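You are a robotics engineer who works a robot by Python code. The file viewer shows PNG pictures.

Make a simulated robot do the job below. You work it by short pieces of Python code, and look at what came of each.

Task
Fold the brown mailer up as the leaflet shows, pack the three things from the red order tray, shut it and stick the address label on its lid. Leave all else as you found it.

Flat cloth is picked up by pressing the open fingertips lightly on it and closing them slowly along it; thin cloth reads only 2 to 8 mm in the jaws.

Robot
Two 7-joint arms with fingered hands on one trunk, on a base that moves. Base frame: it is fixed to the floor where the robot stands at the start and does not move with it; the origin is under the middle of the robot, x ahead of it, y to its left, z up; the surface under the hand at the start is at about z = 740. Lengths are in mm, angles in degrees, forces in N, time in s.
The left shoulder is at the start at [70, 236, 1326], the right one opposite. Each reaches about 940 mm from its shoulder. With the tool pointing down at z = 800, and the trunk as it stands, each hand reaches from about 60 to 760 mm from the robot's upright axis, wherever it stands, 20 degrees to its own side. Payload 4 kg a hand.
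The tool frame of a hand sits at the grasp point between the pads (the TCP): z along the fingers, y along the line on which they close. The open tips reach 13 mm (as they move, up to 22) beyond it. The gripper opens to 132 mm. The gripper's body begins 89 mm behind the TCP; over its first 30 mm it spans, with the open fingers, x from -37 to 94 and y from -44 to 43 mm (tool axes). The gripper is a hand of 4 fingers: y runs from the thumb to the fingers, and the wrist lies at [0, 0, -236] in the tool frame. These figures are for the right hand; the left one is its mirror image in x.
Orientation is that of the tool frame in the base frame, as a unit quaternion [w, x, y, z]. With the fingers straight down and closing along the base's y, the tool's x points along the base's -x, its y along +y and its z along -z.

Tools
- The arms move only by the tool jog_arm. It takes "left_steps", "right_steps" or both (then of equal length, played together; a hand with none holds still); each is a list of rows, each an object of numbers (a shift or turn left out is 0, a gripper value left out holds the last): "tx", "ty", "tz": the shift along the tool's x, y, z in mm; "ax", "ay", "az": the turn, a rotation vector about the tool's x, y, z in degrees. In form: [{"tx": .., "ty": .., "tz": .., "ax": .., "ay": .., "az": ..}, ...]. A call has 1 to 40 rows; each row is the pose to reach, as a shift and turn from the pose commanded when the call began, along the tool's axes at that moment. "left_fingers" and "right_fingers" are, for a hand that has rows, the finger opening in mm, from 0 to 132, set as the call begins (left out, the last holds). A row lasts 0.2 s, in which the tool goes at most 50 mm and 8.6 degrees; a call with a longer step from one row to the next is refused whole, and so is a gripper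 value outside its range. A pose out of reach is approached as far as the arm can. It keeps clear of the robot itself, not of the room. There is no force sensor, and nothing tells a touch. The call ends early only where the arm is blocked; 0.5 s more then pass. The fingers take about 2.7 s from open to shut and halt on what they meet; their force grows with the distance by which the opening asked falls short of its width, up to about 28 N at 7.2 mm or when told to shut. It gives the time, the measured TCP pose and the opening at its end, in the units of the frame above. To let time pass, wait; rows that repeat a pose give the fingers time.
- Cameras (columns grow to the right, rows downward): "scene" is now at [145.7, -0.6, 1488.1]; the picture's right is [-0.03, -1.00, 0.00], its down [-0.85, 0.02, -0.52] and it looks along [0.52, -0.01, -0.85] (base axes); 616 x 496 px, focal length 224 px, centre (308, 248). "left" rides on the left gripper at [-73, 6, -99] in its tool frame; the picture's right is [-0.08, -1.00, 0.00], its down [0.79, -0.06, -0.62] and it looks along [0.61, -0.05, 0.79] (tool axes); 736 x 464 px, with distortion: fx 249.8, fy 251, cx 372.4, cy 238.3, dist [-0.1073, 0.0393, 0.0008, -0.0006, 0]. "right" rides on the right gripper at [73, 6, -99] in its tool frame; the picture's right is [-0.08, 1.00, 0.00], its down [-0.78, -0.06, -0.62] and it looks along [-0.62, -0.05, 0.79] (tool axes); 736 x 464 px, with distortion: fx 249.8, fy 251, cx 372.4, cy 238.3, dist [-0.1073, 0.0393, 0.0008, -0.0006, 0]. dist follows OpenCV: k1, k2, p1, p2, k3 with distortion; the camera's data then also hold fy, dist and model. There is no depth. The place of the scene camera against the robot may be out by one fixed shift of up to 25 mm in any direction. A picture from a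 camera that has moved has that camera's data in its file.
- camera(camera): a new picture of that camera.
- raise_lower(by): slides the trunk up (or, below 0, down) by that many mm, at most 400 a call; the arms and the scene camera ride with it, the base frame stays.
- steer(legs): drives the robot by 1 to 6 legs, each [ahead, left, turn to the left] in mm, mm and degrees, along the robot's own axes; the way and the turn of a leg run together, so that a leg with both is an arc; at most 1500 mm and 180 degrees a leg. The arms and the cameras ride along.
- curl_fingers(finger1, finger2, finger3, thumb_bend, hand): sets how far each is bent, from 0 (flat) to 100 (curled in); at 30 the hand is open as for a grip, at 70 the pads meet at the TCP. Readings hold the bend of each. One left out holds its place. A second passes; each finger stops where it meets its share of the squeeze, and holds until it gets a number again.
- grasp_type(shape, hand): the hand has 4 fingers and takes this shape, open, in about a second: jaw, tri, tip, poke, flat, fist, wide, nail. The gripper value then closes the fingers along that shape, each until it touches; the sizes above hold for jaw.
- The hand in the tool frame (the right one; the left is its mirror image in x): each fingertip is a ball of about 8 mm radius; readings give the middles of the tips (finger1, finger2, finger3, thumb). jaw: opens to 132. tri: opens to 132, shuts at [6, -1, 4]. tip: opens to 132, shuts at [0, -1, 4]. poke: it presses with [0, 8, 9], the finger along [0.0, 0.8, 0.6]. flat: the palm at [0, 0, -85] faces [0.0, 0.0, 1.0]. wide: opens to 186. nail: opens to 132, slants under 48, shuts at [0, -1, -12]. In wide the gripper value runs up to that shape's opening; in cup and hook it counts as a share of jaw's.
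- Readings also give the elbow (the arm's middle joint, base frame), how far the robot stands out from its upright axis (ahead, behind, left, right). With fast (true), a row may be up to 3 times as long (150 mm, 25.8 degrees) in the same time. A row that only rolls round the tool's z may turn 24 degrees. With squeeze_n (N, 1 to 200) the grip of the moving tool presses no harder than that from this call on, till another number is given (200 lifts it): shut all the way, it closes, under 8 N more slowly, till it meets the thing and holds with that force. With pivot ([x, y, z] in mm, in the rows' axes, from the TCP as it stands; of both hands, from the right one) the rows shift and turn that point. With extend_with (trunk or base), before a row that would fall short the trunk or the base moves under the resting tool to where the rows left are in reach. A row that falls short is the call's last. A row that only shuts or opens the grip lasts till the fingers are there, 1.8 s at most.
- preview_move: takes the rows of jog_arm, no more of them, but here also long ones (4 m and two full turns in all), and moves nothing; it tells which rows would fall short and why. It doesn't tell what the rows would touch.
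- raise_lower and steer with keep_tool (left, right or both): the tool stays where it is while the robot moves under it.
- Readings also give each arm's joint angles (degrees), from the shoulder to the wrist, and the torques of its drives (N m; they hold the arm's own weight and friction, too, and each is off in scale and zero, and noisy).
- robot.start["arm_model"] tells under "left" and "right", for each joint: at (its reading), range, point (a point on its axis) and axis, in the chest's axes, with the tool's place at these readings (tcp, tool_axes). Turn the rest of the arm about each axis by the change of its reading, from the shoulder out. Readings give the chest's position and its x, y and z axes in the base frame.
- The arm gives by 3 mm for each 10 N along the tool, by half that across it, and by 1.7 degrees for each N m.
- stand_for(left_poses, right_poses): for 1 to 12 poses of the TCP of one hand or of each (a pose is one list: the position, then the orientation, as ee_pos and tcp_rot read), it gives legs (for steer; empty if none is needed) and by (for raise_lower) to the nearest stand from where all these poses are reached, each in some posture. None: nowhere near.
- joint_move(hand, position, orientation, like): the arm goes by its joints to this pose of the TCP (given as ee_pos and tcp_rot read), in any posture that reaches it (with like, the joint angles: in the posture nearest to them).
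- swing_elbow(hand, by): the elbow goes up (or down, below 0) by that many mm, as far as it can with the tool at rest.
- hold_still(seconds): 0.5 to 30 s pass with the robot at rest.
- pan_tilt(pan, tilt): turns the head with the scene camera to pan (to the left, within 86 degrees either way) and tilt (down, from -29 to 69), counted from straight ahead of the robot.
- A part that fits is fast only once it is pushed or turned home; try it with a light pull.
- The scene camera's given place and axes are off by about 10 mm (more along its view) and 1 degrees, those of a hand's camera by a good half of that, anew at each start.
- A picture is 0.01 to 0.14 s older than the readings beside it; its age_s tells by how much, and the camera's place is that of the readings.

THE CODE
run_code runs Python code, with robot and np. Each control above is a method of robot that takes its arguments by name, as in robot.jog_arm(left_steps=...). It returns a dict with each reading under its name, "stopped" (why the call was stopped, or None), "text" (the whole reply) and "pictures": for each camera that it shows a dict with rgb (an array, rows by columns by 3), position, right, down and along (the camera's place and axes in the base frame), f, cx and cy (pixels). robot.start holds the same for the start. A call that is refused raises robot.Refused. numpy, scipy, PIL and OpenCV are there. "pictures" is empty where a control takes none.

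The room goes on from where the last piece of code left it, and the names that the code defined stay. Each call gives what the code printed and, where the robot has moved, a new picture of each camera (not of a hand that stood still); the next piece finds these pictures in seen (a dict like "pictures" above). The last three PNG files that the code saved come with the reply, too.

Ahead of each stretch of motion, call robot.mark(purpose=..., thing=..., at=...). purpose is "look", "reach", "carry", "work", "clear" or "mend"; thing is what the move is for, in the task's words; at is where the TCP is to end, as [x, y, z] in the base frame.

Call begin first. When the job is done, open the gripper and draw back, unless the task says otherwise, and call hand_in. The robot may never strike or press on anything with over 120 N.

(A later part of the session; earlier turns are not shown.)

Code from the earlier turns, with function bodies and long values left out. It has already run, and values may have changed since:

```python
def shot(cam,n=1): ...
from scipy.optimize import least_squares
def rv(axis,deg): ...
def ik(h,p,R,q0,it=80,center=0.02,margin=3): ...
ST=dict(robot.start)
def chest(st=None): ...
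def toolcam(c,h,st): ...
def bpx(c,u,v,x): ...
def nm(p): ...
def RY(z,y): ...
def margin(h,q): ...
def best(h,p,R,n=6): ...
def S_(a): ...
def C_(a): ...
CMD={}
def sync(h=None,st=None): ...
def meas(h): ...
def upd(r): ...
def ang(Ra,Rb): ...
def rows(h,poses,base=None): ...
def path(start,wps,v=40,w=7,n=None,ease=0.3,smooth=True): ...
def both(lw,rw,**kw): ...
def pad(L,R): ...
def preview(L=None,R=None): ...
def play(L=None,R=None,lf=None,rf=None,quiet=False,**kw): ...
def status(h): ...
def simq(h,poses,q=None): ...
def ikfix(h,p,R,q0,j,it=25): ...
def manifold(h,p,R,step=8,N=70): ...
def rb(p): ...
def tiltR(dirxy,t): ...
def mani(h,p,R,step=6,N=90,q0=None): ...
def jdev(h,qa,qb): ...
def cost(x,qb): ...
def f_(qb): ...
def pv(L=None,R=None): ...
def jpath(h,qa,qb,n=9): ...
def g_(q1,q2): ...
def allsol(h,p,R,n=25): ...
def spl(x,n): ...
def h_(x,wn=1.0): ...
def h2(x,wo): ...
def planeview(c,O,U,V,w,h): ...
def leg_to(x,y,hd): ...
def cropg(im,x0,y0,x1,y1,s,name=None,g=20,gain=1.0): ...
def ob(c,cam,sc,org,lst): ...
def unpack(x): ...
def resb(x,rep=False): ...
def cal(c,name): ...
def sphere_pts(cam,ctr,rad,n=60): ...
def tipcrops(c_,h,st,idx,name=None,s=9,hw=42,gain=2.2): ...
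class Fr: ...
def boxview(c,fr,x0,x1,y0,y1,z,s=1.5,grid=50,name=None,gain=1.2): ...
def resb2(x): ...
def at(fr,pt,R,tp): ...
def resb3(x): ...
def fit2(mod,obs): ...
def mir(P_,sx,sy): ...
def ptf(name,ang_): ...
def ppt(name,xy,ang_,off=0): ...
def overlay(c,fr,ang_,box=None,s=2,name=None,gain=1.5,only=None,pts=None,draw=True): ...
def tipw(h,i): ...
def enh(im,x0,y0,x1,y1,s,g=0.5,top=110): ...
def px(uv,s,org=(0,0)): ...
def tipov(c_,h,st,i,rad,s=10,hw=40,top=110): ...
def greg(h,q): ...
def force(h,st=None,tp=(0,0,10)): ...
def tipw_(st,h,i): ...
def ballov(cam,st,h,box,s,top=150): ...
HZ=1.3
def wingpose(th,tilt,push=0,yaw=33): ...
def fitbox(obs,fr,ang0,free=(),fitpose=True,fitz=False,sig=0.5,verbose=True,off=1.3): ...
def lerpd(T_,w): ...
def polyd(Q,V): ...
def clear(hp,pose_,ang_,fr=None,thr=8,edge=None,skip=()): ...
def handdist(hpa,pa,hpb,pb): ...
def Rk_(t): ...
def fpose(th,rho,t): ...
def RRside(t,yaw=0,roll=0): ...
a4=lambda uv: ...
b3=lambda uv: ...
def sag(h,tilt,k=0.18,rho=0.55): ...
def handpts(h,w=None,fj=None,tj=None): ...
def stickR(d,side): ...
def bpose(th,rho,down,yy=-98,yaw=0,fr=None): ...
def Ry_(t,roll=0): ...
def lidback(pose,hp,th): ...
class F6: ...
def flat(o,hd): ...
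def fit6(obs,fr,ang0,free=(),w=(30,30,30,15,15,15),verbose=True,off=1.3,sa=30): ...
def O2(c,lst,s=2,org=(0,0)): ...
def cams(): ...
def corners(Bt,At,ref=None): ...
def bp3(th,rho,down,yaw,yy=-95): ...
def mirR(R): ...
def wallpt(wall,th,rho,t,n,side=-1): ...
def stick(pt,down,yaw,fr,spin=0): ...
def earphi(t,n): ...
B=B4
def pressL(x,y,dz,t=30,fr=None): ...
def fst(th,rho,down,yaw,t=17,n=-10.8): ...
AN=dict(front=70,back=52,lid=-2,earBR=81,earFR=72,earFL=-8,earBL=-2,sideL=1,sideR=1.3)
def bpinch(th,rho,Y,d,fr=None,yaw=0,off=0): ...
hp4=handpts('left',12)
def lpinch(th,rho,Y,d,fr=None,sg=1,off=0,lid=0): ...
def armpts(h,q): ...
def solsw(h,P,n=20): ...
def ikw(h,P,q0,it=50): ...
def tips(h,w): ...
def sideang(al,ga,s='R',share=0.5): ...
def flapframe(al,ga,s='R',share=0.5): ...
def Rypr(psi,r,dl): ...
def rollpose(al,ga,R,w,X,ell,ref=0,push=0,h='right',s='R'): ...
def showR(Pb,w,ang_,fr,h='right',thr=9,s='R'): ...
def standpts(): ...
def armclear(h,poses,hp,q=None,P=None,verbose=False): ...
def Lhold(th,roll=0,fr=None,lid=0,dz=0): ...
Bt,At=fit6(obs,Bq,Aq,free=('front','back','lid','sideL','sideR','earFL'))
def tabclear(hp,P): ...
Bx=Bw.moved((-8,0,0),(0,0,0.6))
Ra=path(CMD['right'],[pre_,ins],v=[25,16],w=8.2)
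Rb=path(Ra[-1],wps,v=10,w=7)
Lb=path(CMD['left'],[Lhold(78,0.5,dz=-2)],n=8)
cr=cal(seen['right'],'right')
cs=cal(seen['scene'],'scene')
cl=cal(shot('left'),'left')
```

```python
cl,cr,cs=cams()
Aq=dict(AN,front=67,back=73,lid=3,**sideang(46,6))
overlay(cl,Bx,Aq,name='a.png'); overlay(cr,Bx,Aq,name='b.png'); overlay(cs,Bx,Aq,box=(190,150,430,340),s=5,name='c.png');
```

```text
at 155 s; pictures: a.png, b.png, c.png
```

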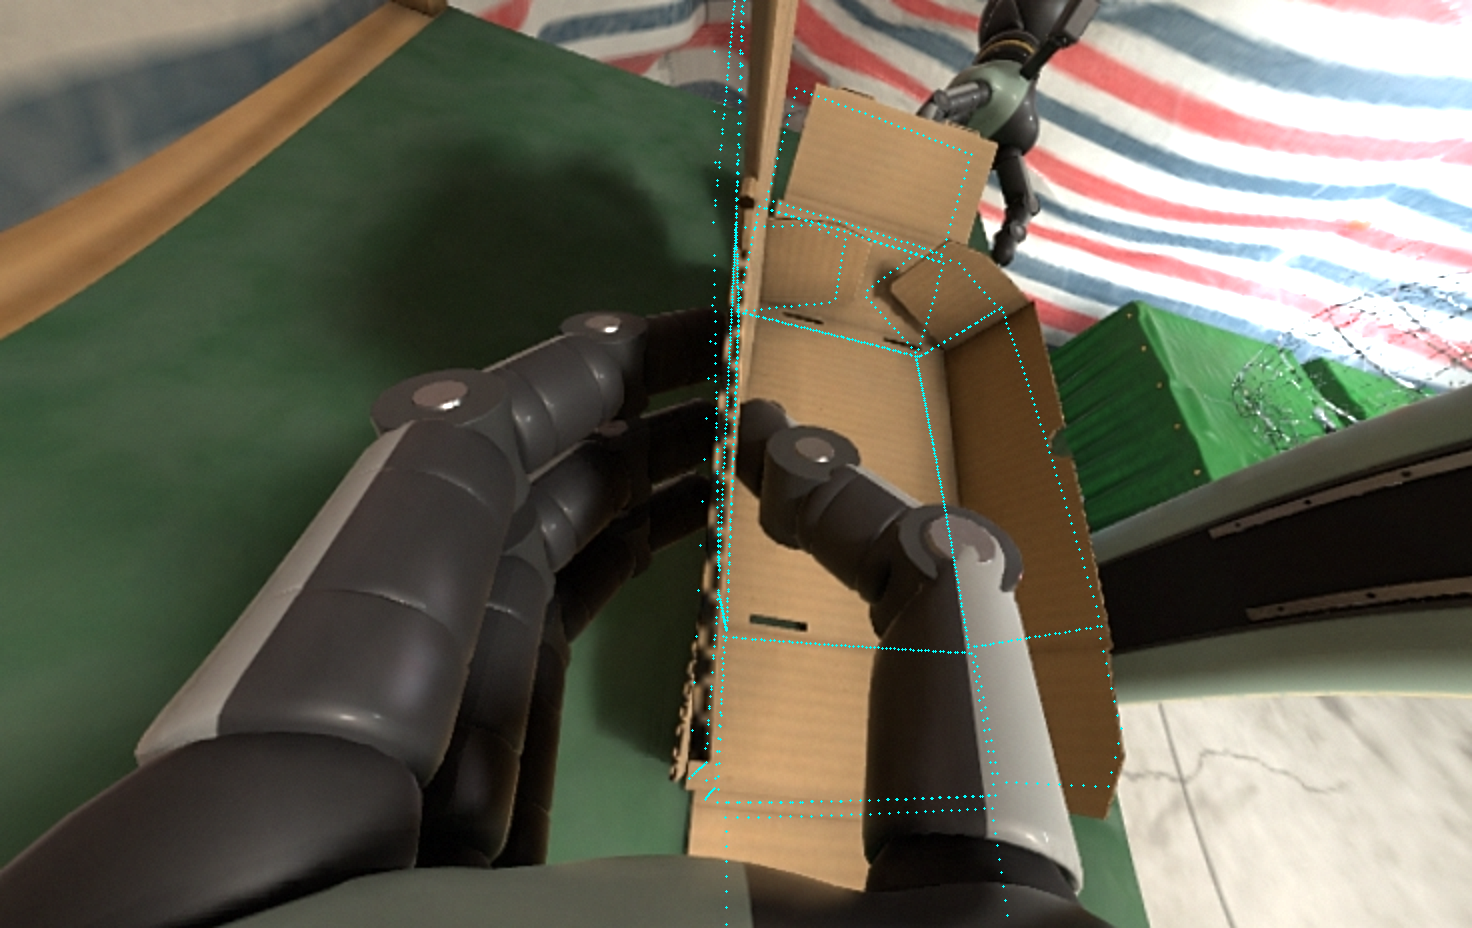

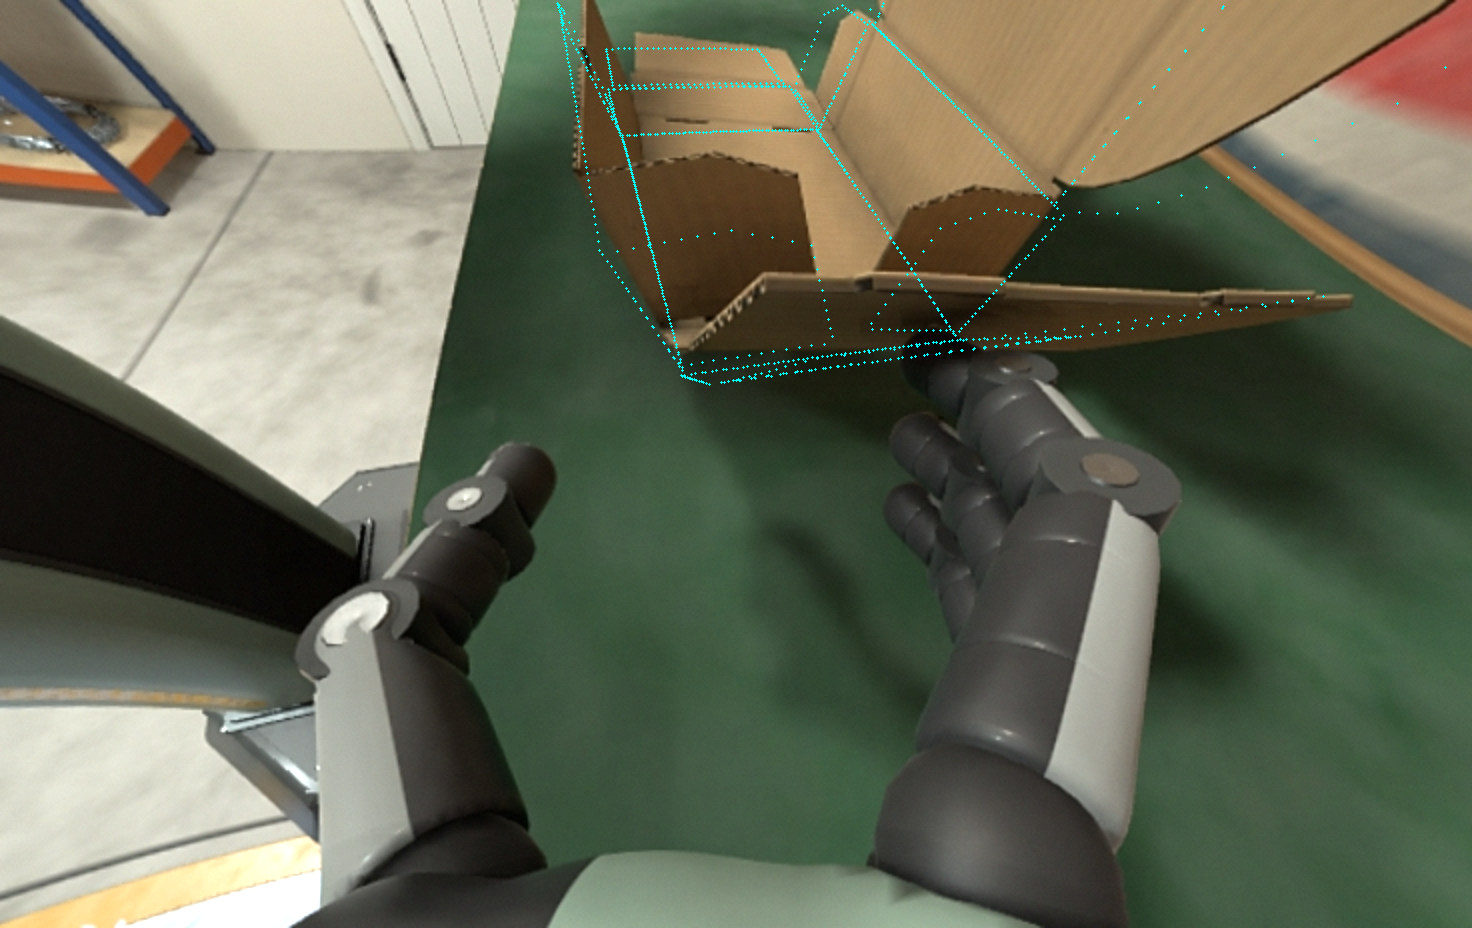

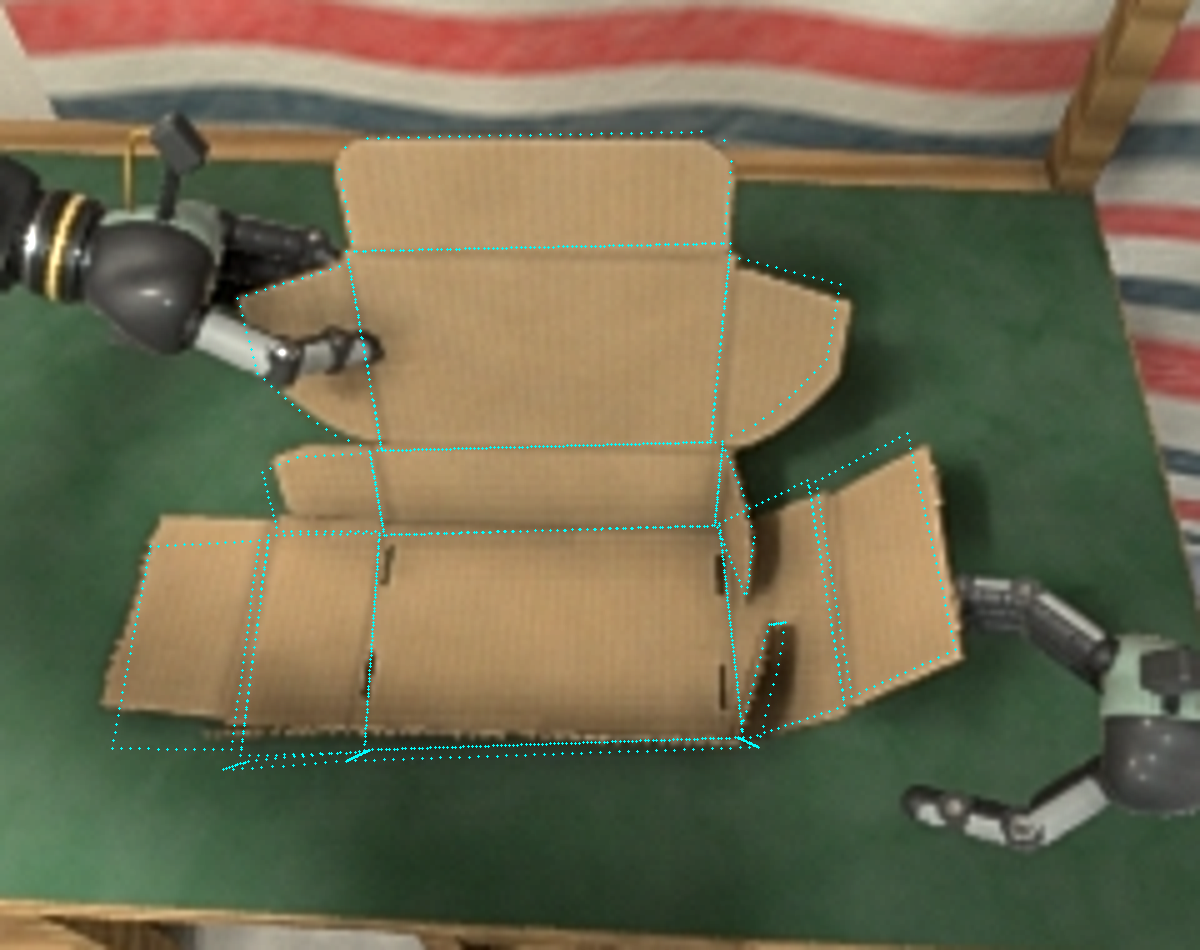

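```python
obs=O2(cr,[('innerR',(71,-273.7),(1350,296),0),('innerR',(-71,-273.7),(765,275),0),('front',(-152,-115),(578,172),0),('earFR',(-147,-163),(714,155),0),('earFR',(-134.4,-188),(798,176),0),('earBR',(147,-163),(976,188),0),('earBR',(134.4,-188),(910,208),0),('lid',(153.7,-107),(1057,180)),('innerL',(71,273.7),(785,50)),('innerL',(-71,273.7),(636,33)),('base',(-40.65,112),(688,121)),('base',(40.65,112),(790,128))])
obs+=O2(cl,[('base',(40.65,112),(778,623)),('base',(40.65,-112),(803,318)),('base',(-40.65,-112),(903,343)),('front',(-152,-115),(1034,302)),('innerR',(71,-273.7),(817,83)),('innerR',(-71,-273.7),(996,142)),('earFL',(-134.4,188),(1105,818)),('sideR',(78,-194.3),(778,211))])
obs+=O2(cs,[('innerR',(71,-273.7),(928,447)),('innerR',(-71,-273.7),(964,657)),('innerL',(71,273.7),(161,518)),('innerL',(-71,273.7),(104,703)),('base',(40.65,112),(388,566)),('base',(-40.65,112),(367,676)),('base',(40.65,-112),(718,574)),('base',(-40.65,-112),(722,687)),('wingR',(272.8,-173.4),(850,302)),('wingL',(272.8,173.4),(240,298)),('lid',(302,-105),(735,257)),('back',(152,-113),(735,448))],5,(190,150))
Bt,At=fit6(obs,Bx,Aq,free=('front','back','lid','sideL','sideR','innerR','spineR','earFL','earFR','earBR'))
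corners(Bt,At,Bx)
def gripinfo(Bt,At):
    Rp_,tp_=ptf('lid',At); pl,Rl=Bt.ipose(meas('left')); print('grip on lid',((pl+Rl@[0,-1,4.5]-tp_)@Rp_).round(1),(Rp_.T@Rl).round(2).tolist())
gripinfo(Bt,At)
overlay(cr,Bt,At,name='b.png');
```

```text
shift [0.9, 1.5, 10.5, -2.2, 3.6, -4.9] {'front': 66.6, 'back': 80.6, 'lid': 2.6, 'sideL': 2.9, 'sideR': 36.8, 'innerR': 5.0, 'spineR': 11.0, 'earFL': -8.1, 'earFR': 74.1, 'earBR': 81.0} 
res [-0.0, 0.2, -0.3, 0.1, -1.7, -0.1, -0.1, -0.4, 0.3, 0.2, -0.1, -0.4, 0.3, -0.0, -3.5, 0.4, -0.8, 0.2, -1.8, -0.3, -1.4, -0.3, 0.4, 0.6, -1.2, -0.2, -1.0, -0.5, -1.2, 0.4, -1.5, -0.9, -0.5, -1.9, 1.6, 0.4, 0.1, 0.3, -0.8, -6.9, -0.8, -0.9, -1.5, -0.1, 0.6, -0.6, -0.2, 0.3, 0.2, -0.3, 0.5, -0.4, 0.6, -0.1, 0.2, -0.4, 0.6, 0.1, -0.2, -0.8, -0.4, 0.2, -1.2, 0.6]
base (-76.5, 118) [-65.2 125.6  10.3]
base (76.5, 118) [ 86.9 112.4   0.9]
base (-76.5, -118) [ -85.1 -109.3   20.1]
base (76.5, -118) [  67.  -122.6   10.7]
innerL (-71, 273) [-46.2 279.6  11.5]
innerL (71, 273) [ 95.  267.3   2.7]
innerR (-71, -273) [ -81.9 -215.6  132.4]
innerR (71, -273) [  59.3 -227.9  123.7]
front (-152, 0) [-101.7   13.4   87. ]
tuck (369, 86) [142.   87.5 290.2]
grip on lid [236.3 104.    0.9] [[-0.91, -0.03, -0.42], [0.42, 0.08, -0.91], [0.06, -1.0, -0.06]]
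at 155 s; pictures: b.png
```

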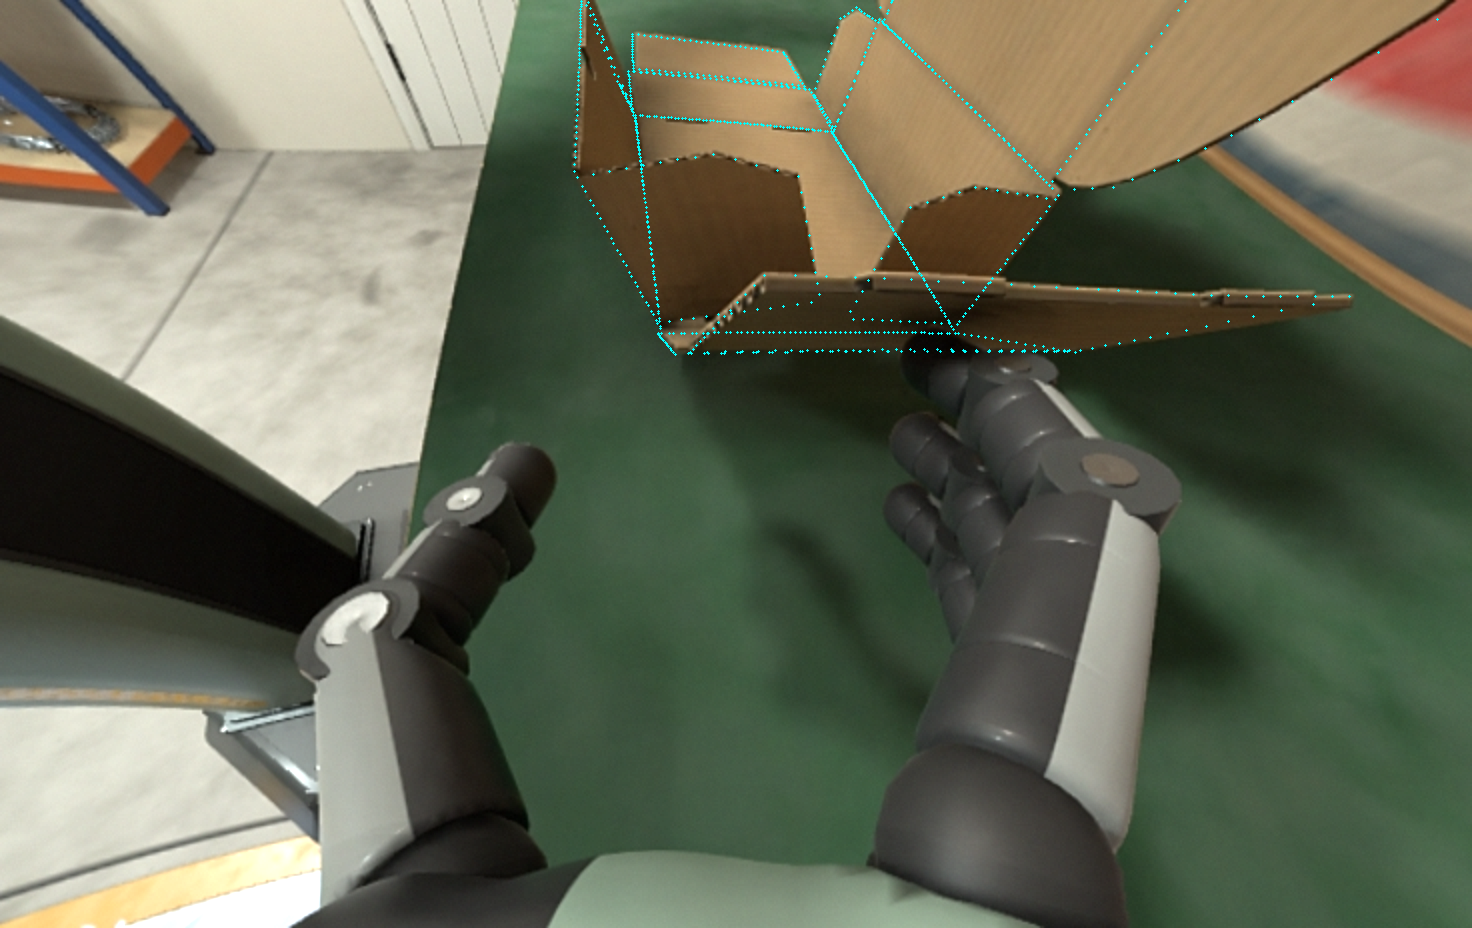

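```python
def oninner(Bt,At,h='right',s='R'):
    Rp_,tp_=ptf('inner'+s,At); return [((Bt.inv(tipw(h,i))-tp_)@Rp_*[1,-1 if s=='R' else 1,1]-[0,200.3,HZ]).round(1).tolist() for i in range(3)]
print(oninner(Bt,At))
Bk=flat([Bt.o[0],Bt.o[1],740.6],Bt.hd)
def Lh(th,lid,rot,fr,rho=160,Y=104,d=24.8,yaw=5,dz=0,roll=0):
    p=lpinch(th,rho,Y,d,fr,lid=lid); c=p[0]+p[1]@[0,-1,4.5]
    R=fr.R@rv((0,0,1),yaw)@rv((1,0,0),-roll)@fr.R.T@lpinch(rot,rho,Y,d,fr)[1]
    return (c-R@[0,-1,4.5]+[0,0,dz],R)
print('L now',Bk.inv(CMD['left'][0]).round(1),'target',Bk.inv(Lh(90,4,97,Bk)[0]).round(1),ang(CMD['left'][1],Lh(78,0,78,Bk)[1]))
Aq=dict(At,back=90,lid=3,earFR=88,earBR=89)
ks=[(52,17,-12,16,26,-25,46),(68,20,-13,24,32,-25,46),(82,24,-12,32,40,-25,46),(90,30,-9,37,48,-25,47)]
wps=[]
for al,ga,psi,r_,dl,X,ell in ks:
    Pb=rollpose(al,ga,Rypr(psi,r_,dl),114,X,ell); wps.append(Bk.pose(*Pb))
    print(al,ga,showR(Pb,114,dict(Aq,**sideang(al,ga)),Bk,thr=14))
print('f1 now',Bk.inv(tipw('right',0)).round(1),[Bk.inv(P_[0]+P_[1]@tips('right',114)[0]).round(0).tolist() for P_ in wps])
```

```text
[[-25.0, 48.3, -10.3], [-20.9, 36.7, -29.8], [-17.1, 24.0, -49.5]]
L now [110.5 113.8 160.4] target [ 71.  108.1 163.1] 1.3597000840847735
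52 17 f2 [ -22. -204.   86.] th [-145. -179.   51.] ell [46. 31. 17.] gap [ 0. 17. 35.] ny [ 0.8 -0.1  0.7] z [ 0.3  0.8 -0.4] | 
68 20 f2 [ -20. -172.  105.] th [-137. -146.   53.] ell [46. 29. 11.] gap [-0. 14. 29.] ny [ 0.6 -0.2  0.8] z [ 0.4  0.8 -0.5] | 
82 24 f2 [ -19. -141.  114.] th [-128. -119.   46.] ell [46. 27.  8.] gap [ 0. 12. 23.] ny [ 0.5 -0.3  0.8] z [ 0.5  0.7 -0.6] | 
90 30 f2 [ -19. -119.  116.] th [-122. -104.   38.] ell [47. 27.  7.] gap [-0. 10. 19.] ny [ 0.4 -0.4  0.8] z [ 0.6  0.6 -0.6] | 
f1 now [ -19.2 -216.9  104.4] [[-25.0, -193.0, 106.0], [-25.0, -159.0, 123.0], [-25.0, -125.0, 129.0], [-25.0, -101.0, 128.0]]
at 155 s; pictures: none, as the robot has not moved
```

```python
ks=[(52,17,-12,15,26,-25,47),(68,20,-13,23,32,-26,47),(82,24,-13,30,39,-27,47),(90,29,-11,35,46,-28,48)]
wps=[]
for al,ga,psi,r_,dl,X,ell in ks:
    Pb=rollpose(al,ga,Rypr(psi,r_,dl),104,X,ell); wps.append(Bk.pose(*Pb))
    print(al,ga,showR(Pb,104,dict(Aq,**sideang(al,ga)),Bk,thr=16))
Rc_=path(CMD['right'],wps,v=11,w=7)
Lc_=path(CMD['left'],[Lh(90,4,96,Bk,dz=-2.5)],n=len(Rc_))
print(len(Rc_),pv(Lc_,Rc_),armclear('left',Lc_,hp4))
r=play(Lc_,Rc_,rf=104); print(B.R.T@force('right')[0],B.R.T@force('left')[0],ST['left_fingertips'],ST['right_fingertips'])
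```

```text
52 17 f2 [ -22. -204.   87.] th [-136. -181.   57.] ell [47. 32. 18.] gap [ 0. 17. 35.] ny [ 0.8 -0.1  0.7] z [ 0.3  0.9 -0.4] | 
68 20 f2 [ -21. -172.  106.] th [-129. -149.   60.] ell [47. 30. 12.] gap [-0. 14. 28.] ny [ 0.6 -0.2  0.8] z [ 0.4  0.8 -0.5] | 
82 24 f2 [ -22. -140.  115.] th [-123. -118.   56.] ell [47. 28.  8.] gap [ 0. 11. 22.] ny [ 0.5 -0.3  0.8] z [ 0.5  0.7 -0.6] | front:th.0tip 11-, earFR:th.0tip 11-
90 29 f2 [ -22. -119.  116.] th [-119. -102.   48.] ell [48. 28.  8.] gap [-0.  9. 19.] ny [ 0.4 -0.4  0.8] z [ 0.5  0.6 -0.6] | front:th.0tip 10-, earFR:th.0tip 14+
13 every row is in reach ((87, 'fore', 1), array([ 44.,  52., -58.,  91., -48.,  30., 117.]), array([-239.,  490.,  365.]))
left pos [ 555.2 -342.2  905.3] err [0.5 1.2 4.1] rot err [-0.2  0.1 -0.3] w 0.5 q [ 46.  54. -62.  92. -45.  31. 119.]
right pos [ 348.6 -508.4  827.6] err [-0.8  1.2  2.1] rot err [ 0.3 -0.1 -0.2] w 103.1 q [  7.  66. -70. 134.  13. -28.  81.]
[-1.4 -2.5 -2.9] [0.7 1.  2.2] [[-23.2, 5.9, 4.5], [0.2, 6.3, 4.2], [23.3, 6.2, 5.5], [-0.3, -8.2, 2.8]] [[24.0, 59.4, 5.3], [-0.7, 59.8, 5.0], [-22.4, 58.7, 4.9], [0.0, -62.3, 3.8]]
at 158 s; pictures: scene, right, left
```

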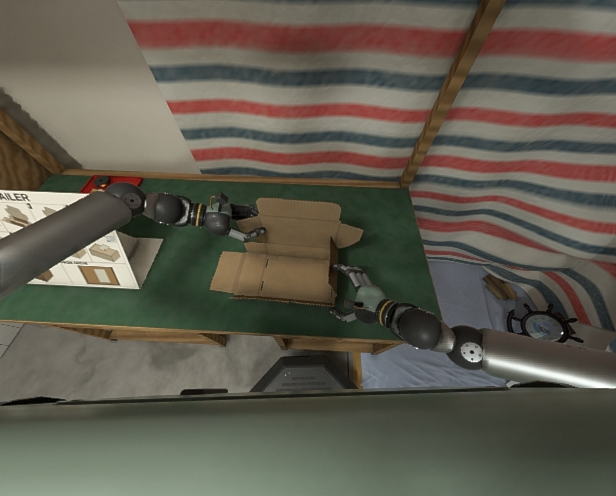

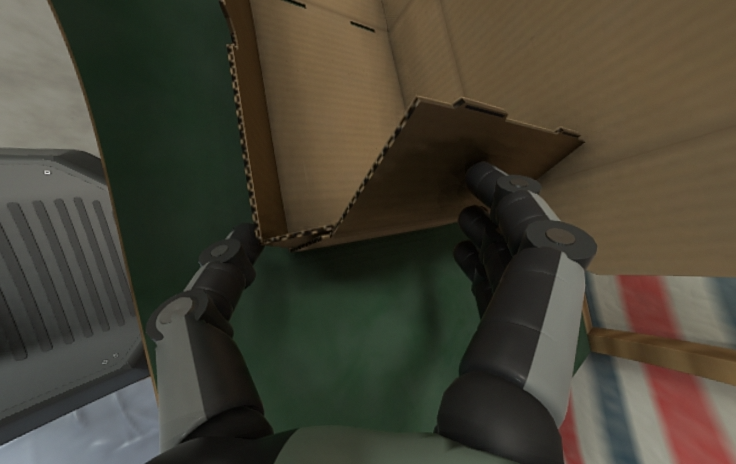

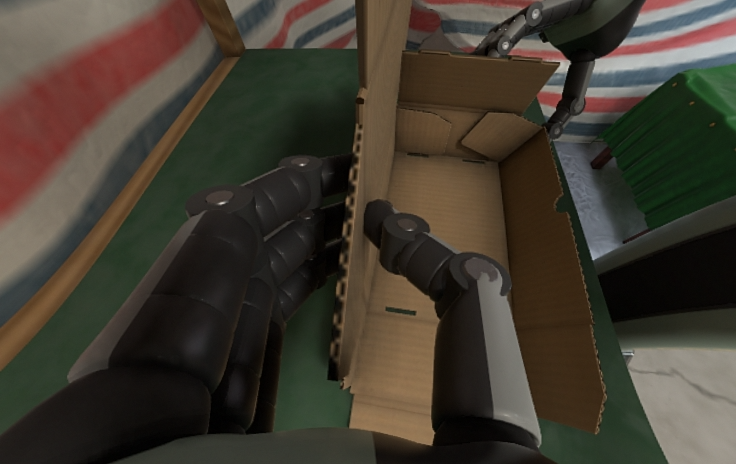

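```python
cl,cr,cs=cams()
Aq=dict(Aq,**sideang(90,29))
overlay(cl,Bk,Aq,name='a.png'); overlay(cr,Bk,Aq,name='b.png'); overlay(cs,Bk,Aq,box=(190,150,430,340),s=5,name='c.png');
```

```text
at 158 s; pictures: a.png, b.png, c.png
```

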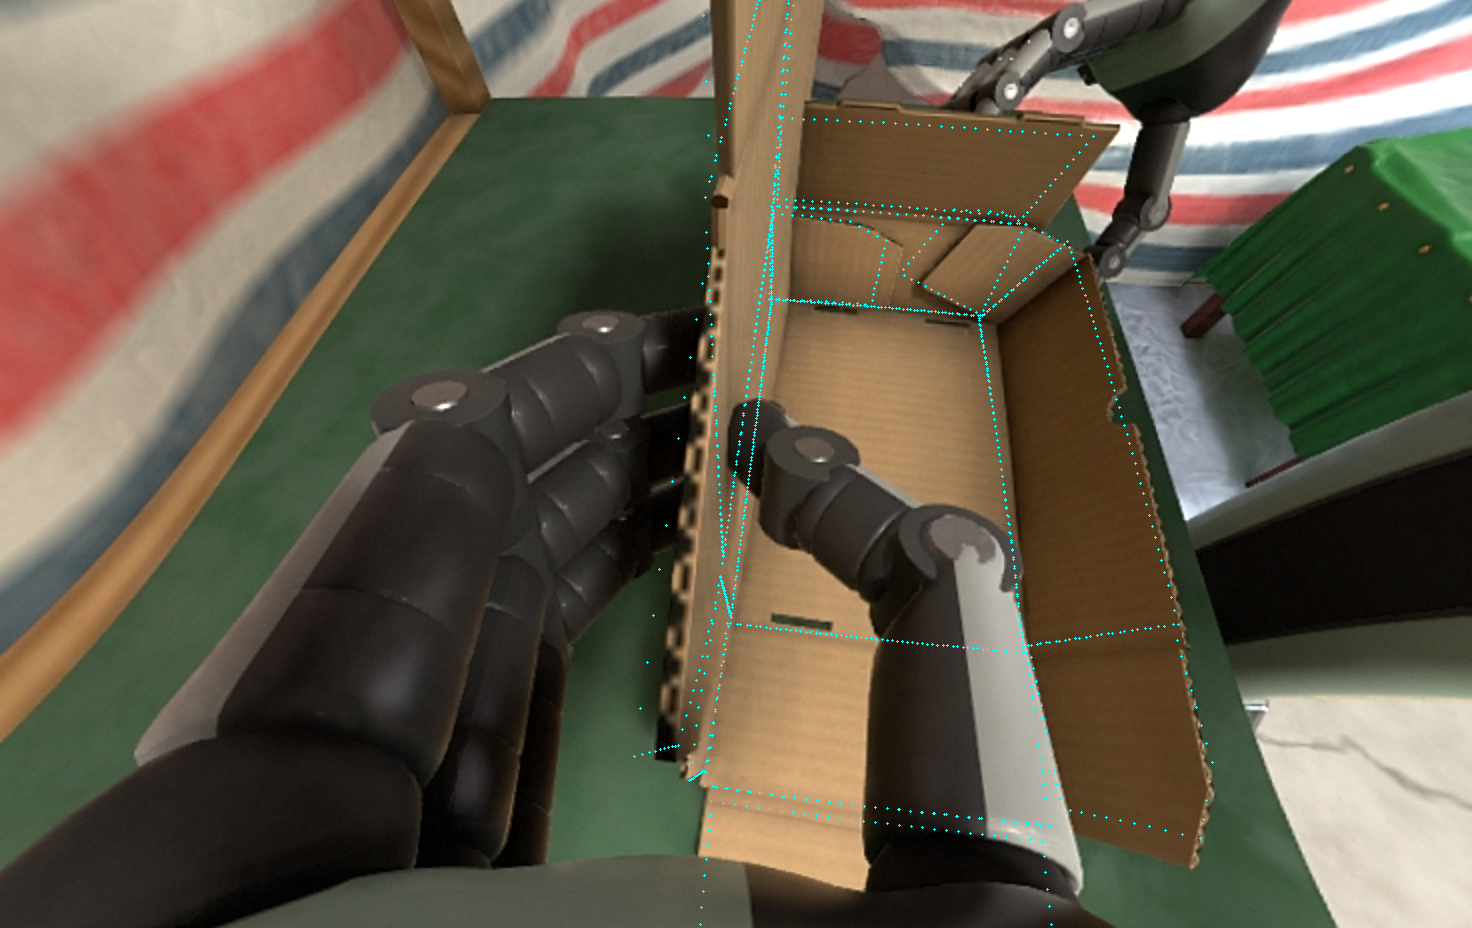

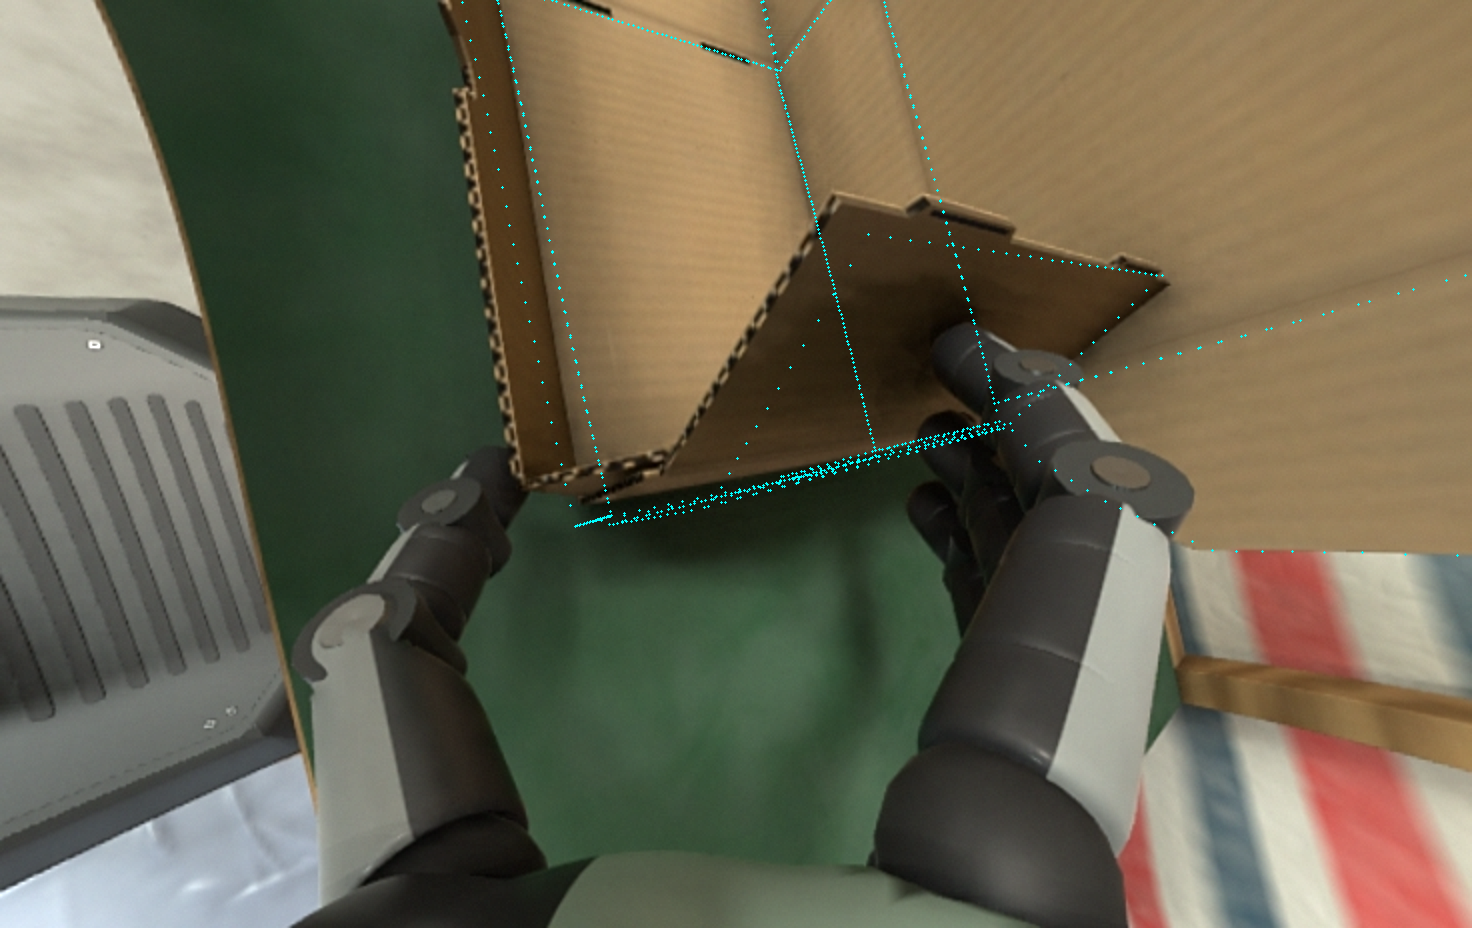

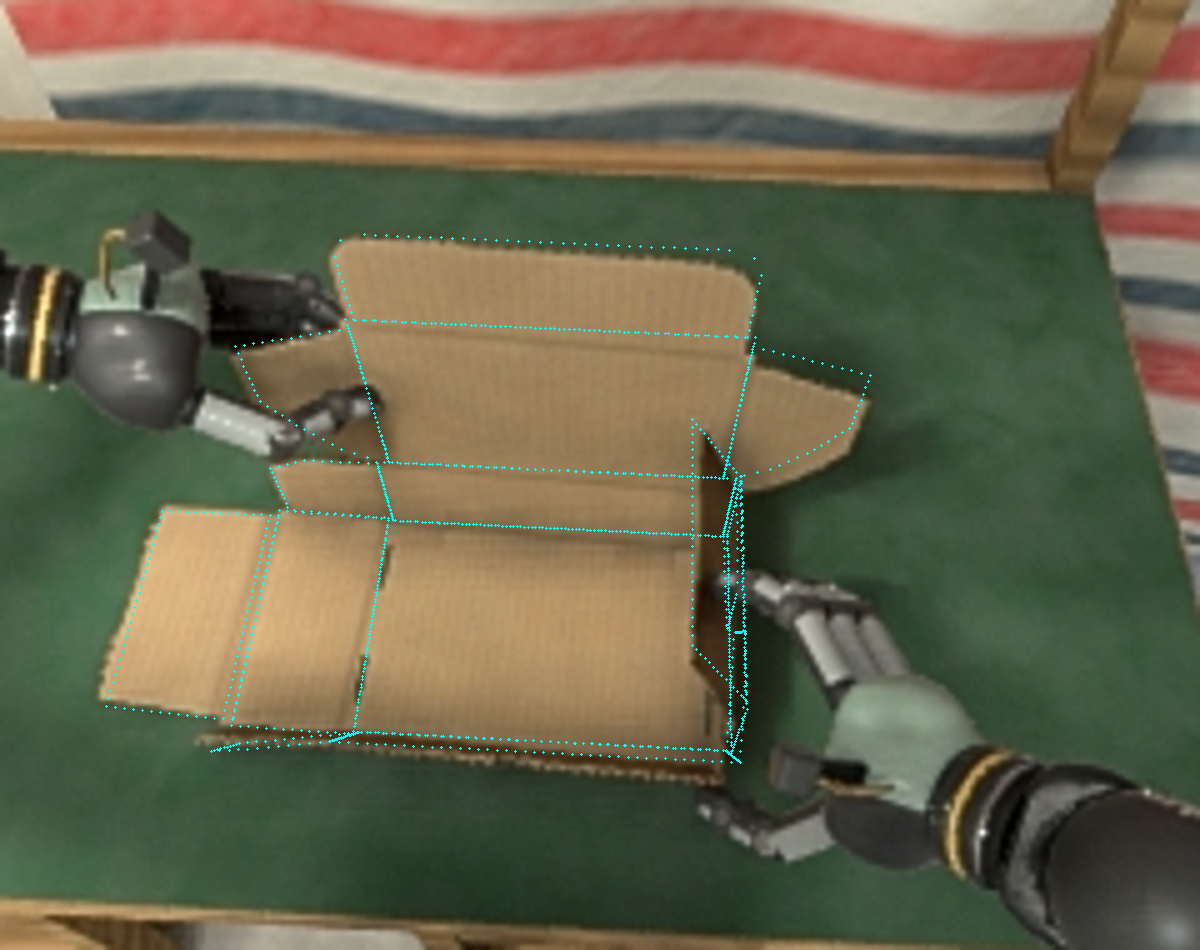

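```python
obs=O2(cr,[('innerR',(71,-273.7),(1168,282),0),('innerR',(-71,-273.7),(835,195),0),('front',(-152,-115),(521,484),0),('front',(-152,-11),(461,92),0),('base',(56.6,112),(748,61)),('base',(24.7,112),(702,45)),('base',(-24.7,112),(610,12)),('sideR',(-78,-194.3),(655,470),0)])
obs+=O2(cl,[('base',(40.65,112),(802,622)),('base',(40.65,-112),(836,310)),('base',(-40.65,-112),(947,323)),('front',(-152,-115),(1089,254)),('innerR',(-71,-273.7),(1119,126)),('earFL',(-134.4,188),(1195,868)),('earBR',(134.4,-188),(903,246)),('earFR',(-84,-188),(921,288)),('earFR',(-134.4,-188),(975,224)),('front',(-152,11),(1138,428))])
obs+=O2(cs,[('innerR',(71,-273.7),(702,432)),('innerR',(-71,-273.7),(695,660)),('innerL',(71,273.7),(161,507)),('innerL',(-71,273.7),(99,696)),('base',(40.65,112),(387,566)),('base',(-40.65,112),(361,677)),('base',(-40.65,-112),(708,716)),('wingR',(272.8,-173.4),(870,401)),('wingL',(272.8,173.4),(232,350)),('lid',(302,-105),(752,352)),('back',(152,-113),(742,490))],5,(190,150))
Bt,At=fit6(obs,Bk,Aq,free=('front','back','lid','sideL','sideR','innerR','spineR','earFL','earFR','earBR'))
corners(Bt,At,Bk); gripinfo(Bt,At); print(oninner(Bt,At),Bt.inv(tipw('right',3)).round(1)); print(clear(handpts('right',104),meas('right'),At,Bt,thr=12))
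overlay(cr,Bt,At,name='b.png'); overlay(cl,Bt,At,box=(380,30,600,200),s=6,name='a.png');
```

```text
shift [-6.1, 5.2, 1.1, 0.2, 0.1, -2.7] {'front': 66.9, 'back': 88.3, 'lid': 6.3, 'sideL': 0.5, 'sideR': 93.1, 'innerR': 41.3, 'spineR': -20.7, 'earFL': -4.1, 'earFR': 93.4, 'earBR': 90.1} 
res [0.1, -0.6, 0.5, 0.5, 0.5, 5.7, -1.0, -0.8, 1.3, 1.0, -0.4, 0.1, 0.4, 0.5, -6.3, 0.2, -0.4, 1.2, -0.4, 0.6, 0.4, 0.5, -0.3, -1.3, 1.6, 4.2, -0.0, 3.5, -0.1, -0.0, 0.1, -1.8, 0.4, 0.9, -1.7, -2.2, -0.9, -0.2, -2.1, -0.1, 0.6, -0.3, -0.2, 0.3, -0.4, -0.1, -0.1, 0.1, 0.3, -1.0, 0.1, -0.3, 0.1, -0.9, -0.5, 1.3, -2.2, 0.4]
base (-76.5, 118) [-77.  126.6   1.7]
base (76.5, 118) [ 75.8 119.5   1.3]
base (-76.5, -118) [ -87.9 -109.1    0.9]
base (76.5, -118) [  64.9 -116.2    0.5]
innerL (-71, 273) [-64.3 281.2   3.6]
innerL (71, 273) [ 77.5 274.6   3.2]
innerR (-71, -273) [-80.7 -79.8 151. ]
innerR (71, -273) [ 61.2 -86.4 150.6]
front (-152, 0) [-113.1   10.    71.6]
tuck (369, 86) [ 61.   87.3 294.4]
grip on lid [237.  104.1   1.5] [[-0.91, 0.02, -0.42], [0.42, 0.13, -0.9], [0.03, -0.99, -0.13]]
[[-19.0, 48.0, -9.9], [-11.7, 27.8, -22.0], [-6.4, 9.2, -32.0]] [-111.3 -110.2   48.1]
front:th.0tip 1-, earFR:th.0tip 1+, innerR:f1.0tip 2-
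at 158 s; pictures: b.png, a.png
```

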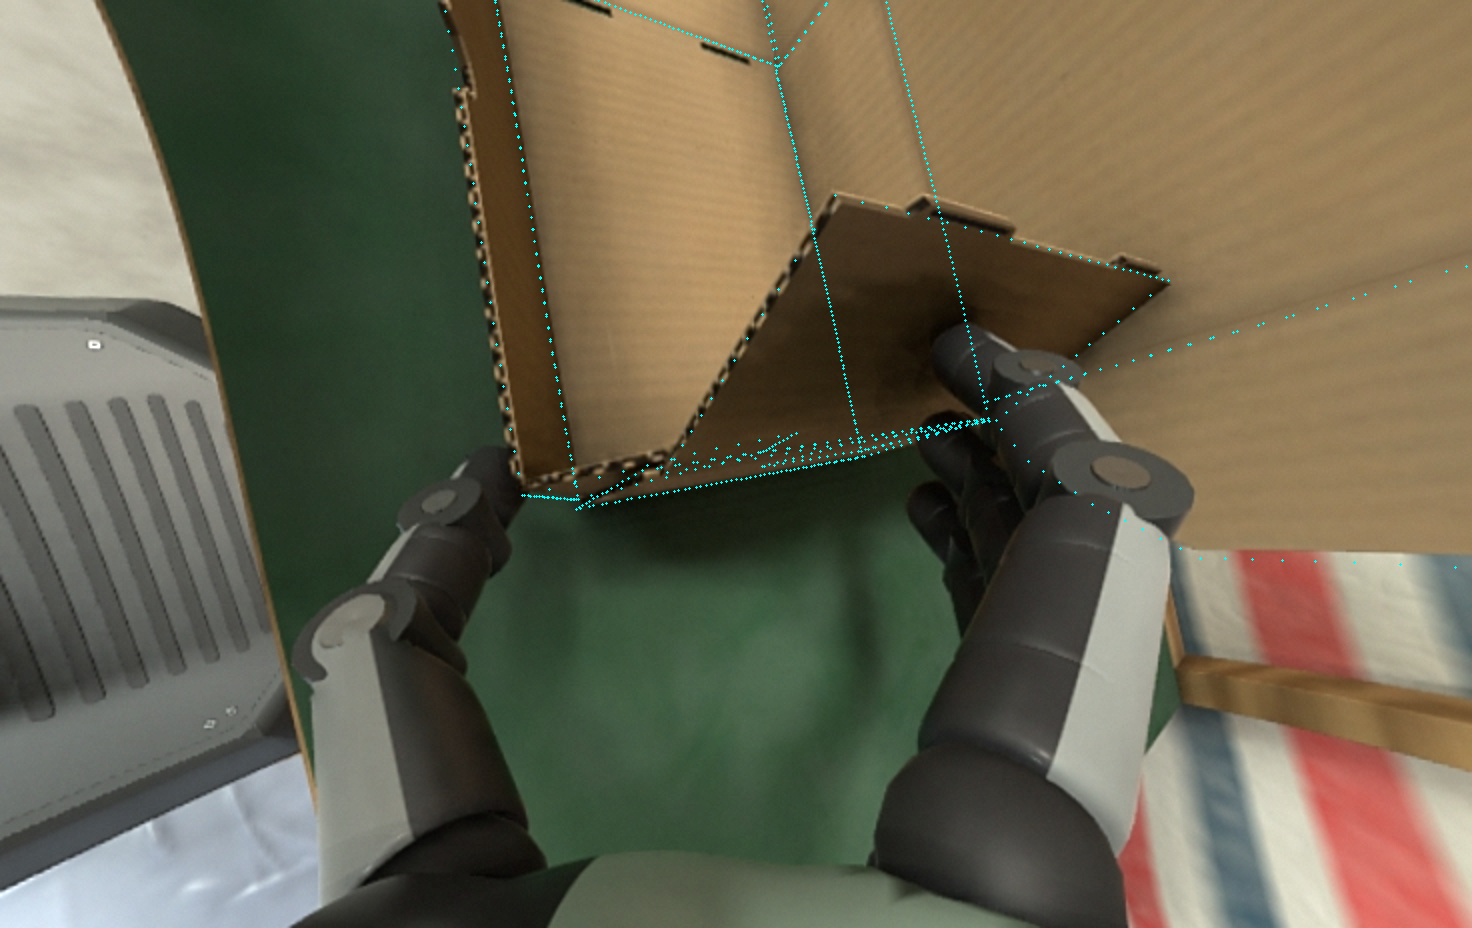

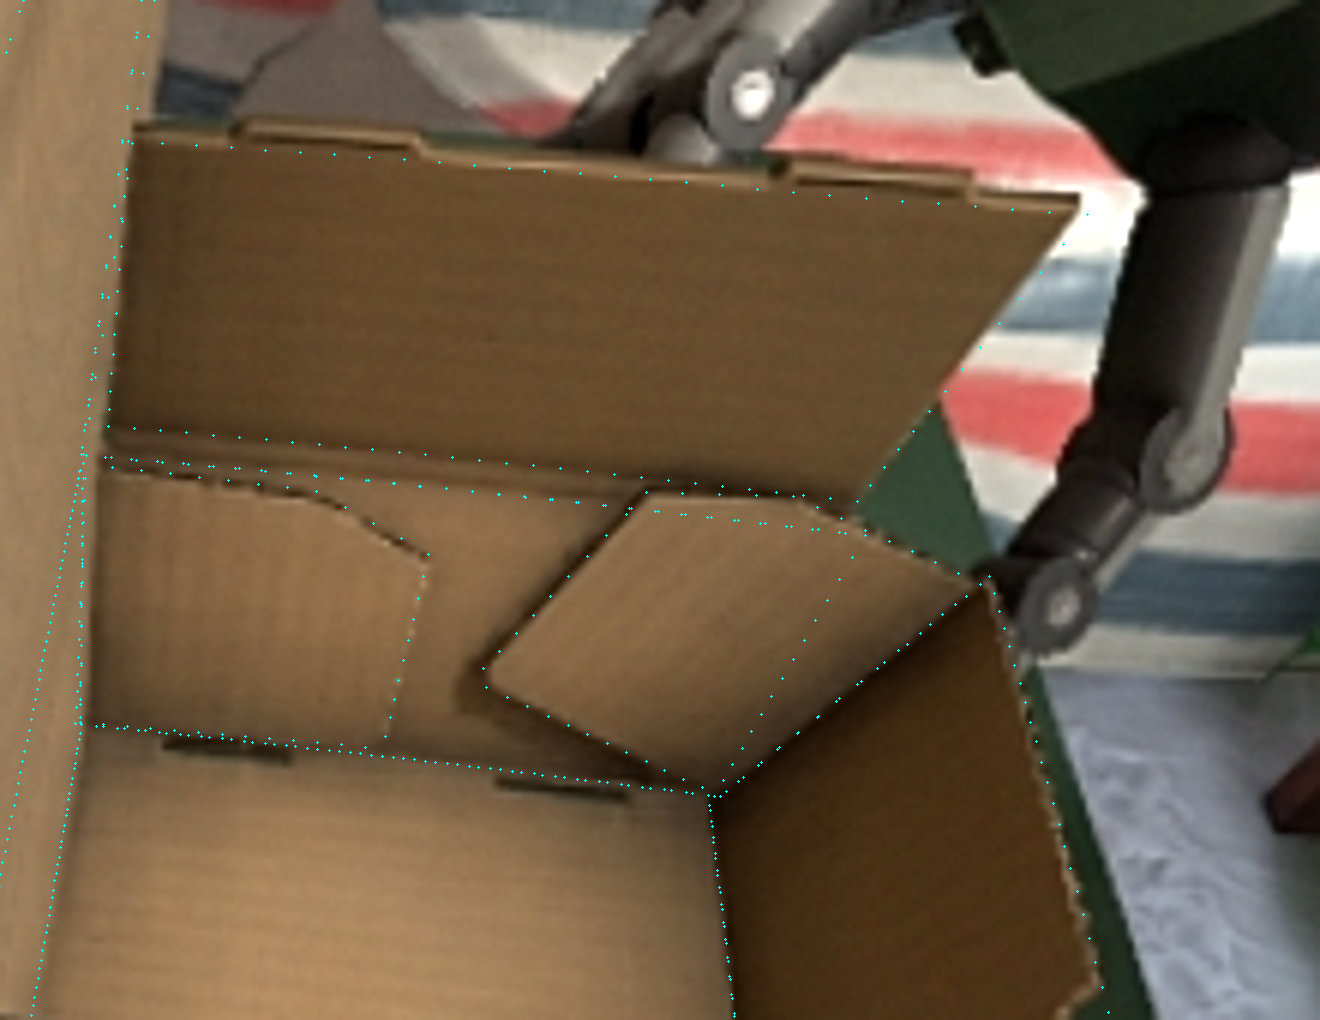

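```python
Bk2=flat([Bt.o[0],Bt.o[1],740.6],Bt.hd)
def solveroll(al,ga,w,X,ell,thx,thy,lead,x0,ref=0):
    T=tips('right',w); p0,d,n=flapframe(al,ga)
    def f(x):
        Pb=rollpose(al,ga,Rypr(*x),w,X,ell,ref); W=Pb[0]+T@Pb[1].T
        return [W[3,0]-thx,W[3,1]-thy,(W[2]-W[0])@n-lead]
    s=least_squares(f,x0); return s.x,rollpose(al,ga,Rypr(*s.x),w,X,ell,ref)
Aq=dict(At,front=90,earFR=90,earBR=90); x0=[-4,40,58]; wps=[]
for ga,X,ell,thy,lead in ((42,-20,49,-104,14),(62,-21,51,-100,9),(85,-22,54,-100,5),(106,-23,57,-101,2)):
    x0,Pb=solveroll(90,ga,76,X,ell,-87,thy,lead,x0); wps.append(Bk2.pose(*Pb))
    print(ga,x0.round(0),showR(Pb,76,dict(Aq,**sideang(90,ga)),Bk2,thr=10))
Rd=path(CMD['right'],wps[:1],n=4); Re=path(Rd[-1],wps[1:],v=9,w=6)
print(len(Re),pv(None,Rd+Re),simq('right',Rd+Re),handdist(handpts('right',76),Re[-1],hp4,meas('left')))
```

```text
42 [-5. 38. 54.] f2 [ -13. -109.  115.] th [ -87. -104.   59.] ell [49. 28.  7.] gap [ 0.  7. 14.] ny [ 0.3 -0.5  0.8] z [ 0.5  0.6 -0.6] | front:th.0tip -0-, earFR:th.0tip 4+, sideR:th.0tip 6+
62 [ 3. 39. 70.] f2 [-15. -96. 108.] th [ -87. -100.   51.] ell [51. 29.  8.] gap [-0.  4.  9.] ny [ 0.2 -0.5  0.8] z [ 0.6  0.4 -0.7] | front:th.0tip -0-, earFR:th.0tip 8+, sideR:th.0tip 10+
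85 [13. 40. 92.] f2 [-17. -84.  96.] th [ -87. -100.   37.] ell [54. 32.  9.] gap [-0.  2.  5.] ny [ 0.1 -0.6  0.8] z [ 0.6  0.1 -0.8] | front:th.0tip -0-, earFR:th.0tip 8+, sideR:th.0tip 10+, spineR:f3.0tip 8-
106 [ 20.  43. 116.] f2 [-22. -78.  81.] th [ -87. -101.   19.] ell [57. 34. 11.] gap [-0.  1.  2.] ny [ 0.  -0.7  0.7] z [ 0.7 -0.2 -0.7] | front:th.0tip -0-, earFR:th.0tip 7+, sideR:th.0tip 9+, spineR:f3.0tip 7+, table:th.0tip 10
10 right hand would fall short: row 14 (row 14: the arm would meet the robot's body; short by 4.0 mm and 4.0 degrees; another posture of the arm reaches the last pose; with extend_with the robot looks for a place from which the rows are in reach) (array([-29., -13., -46., 114.,  72., -19., -50.]), 8) f1.1/th.0tip 170
at 158 s; pictures: scene
```

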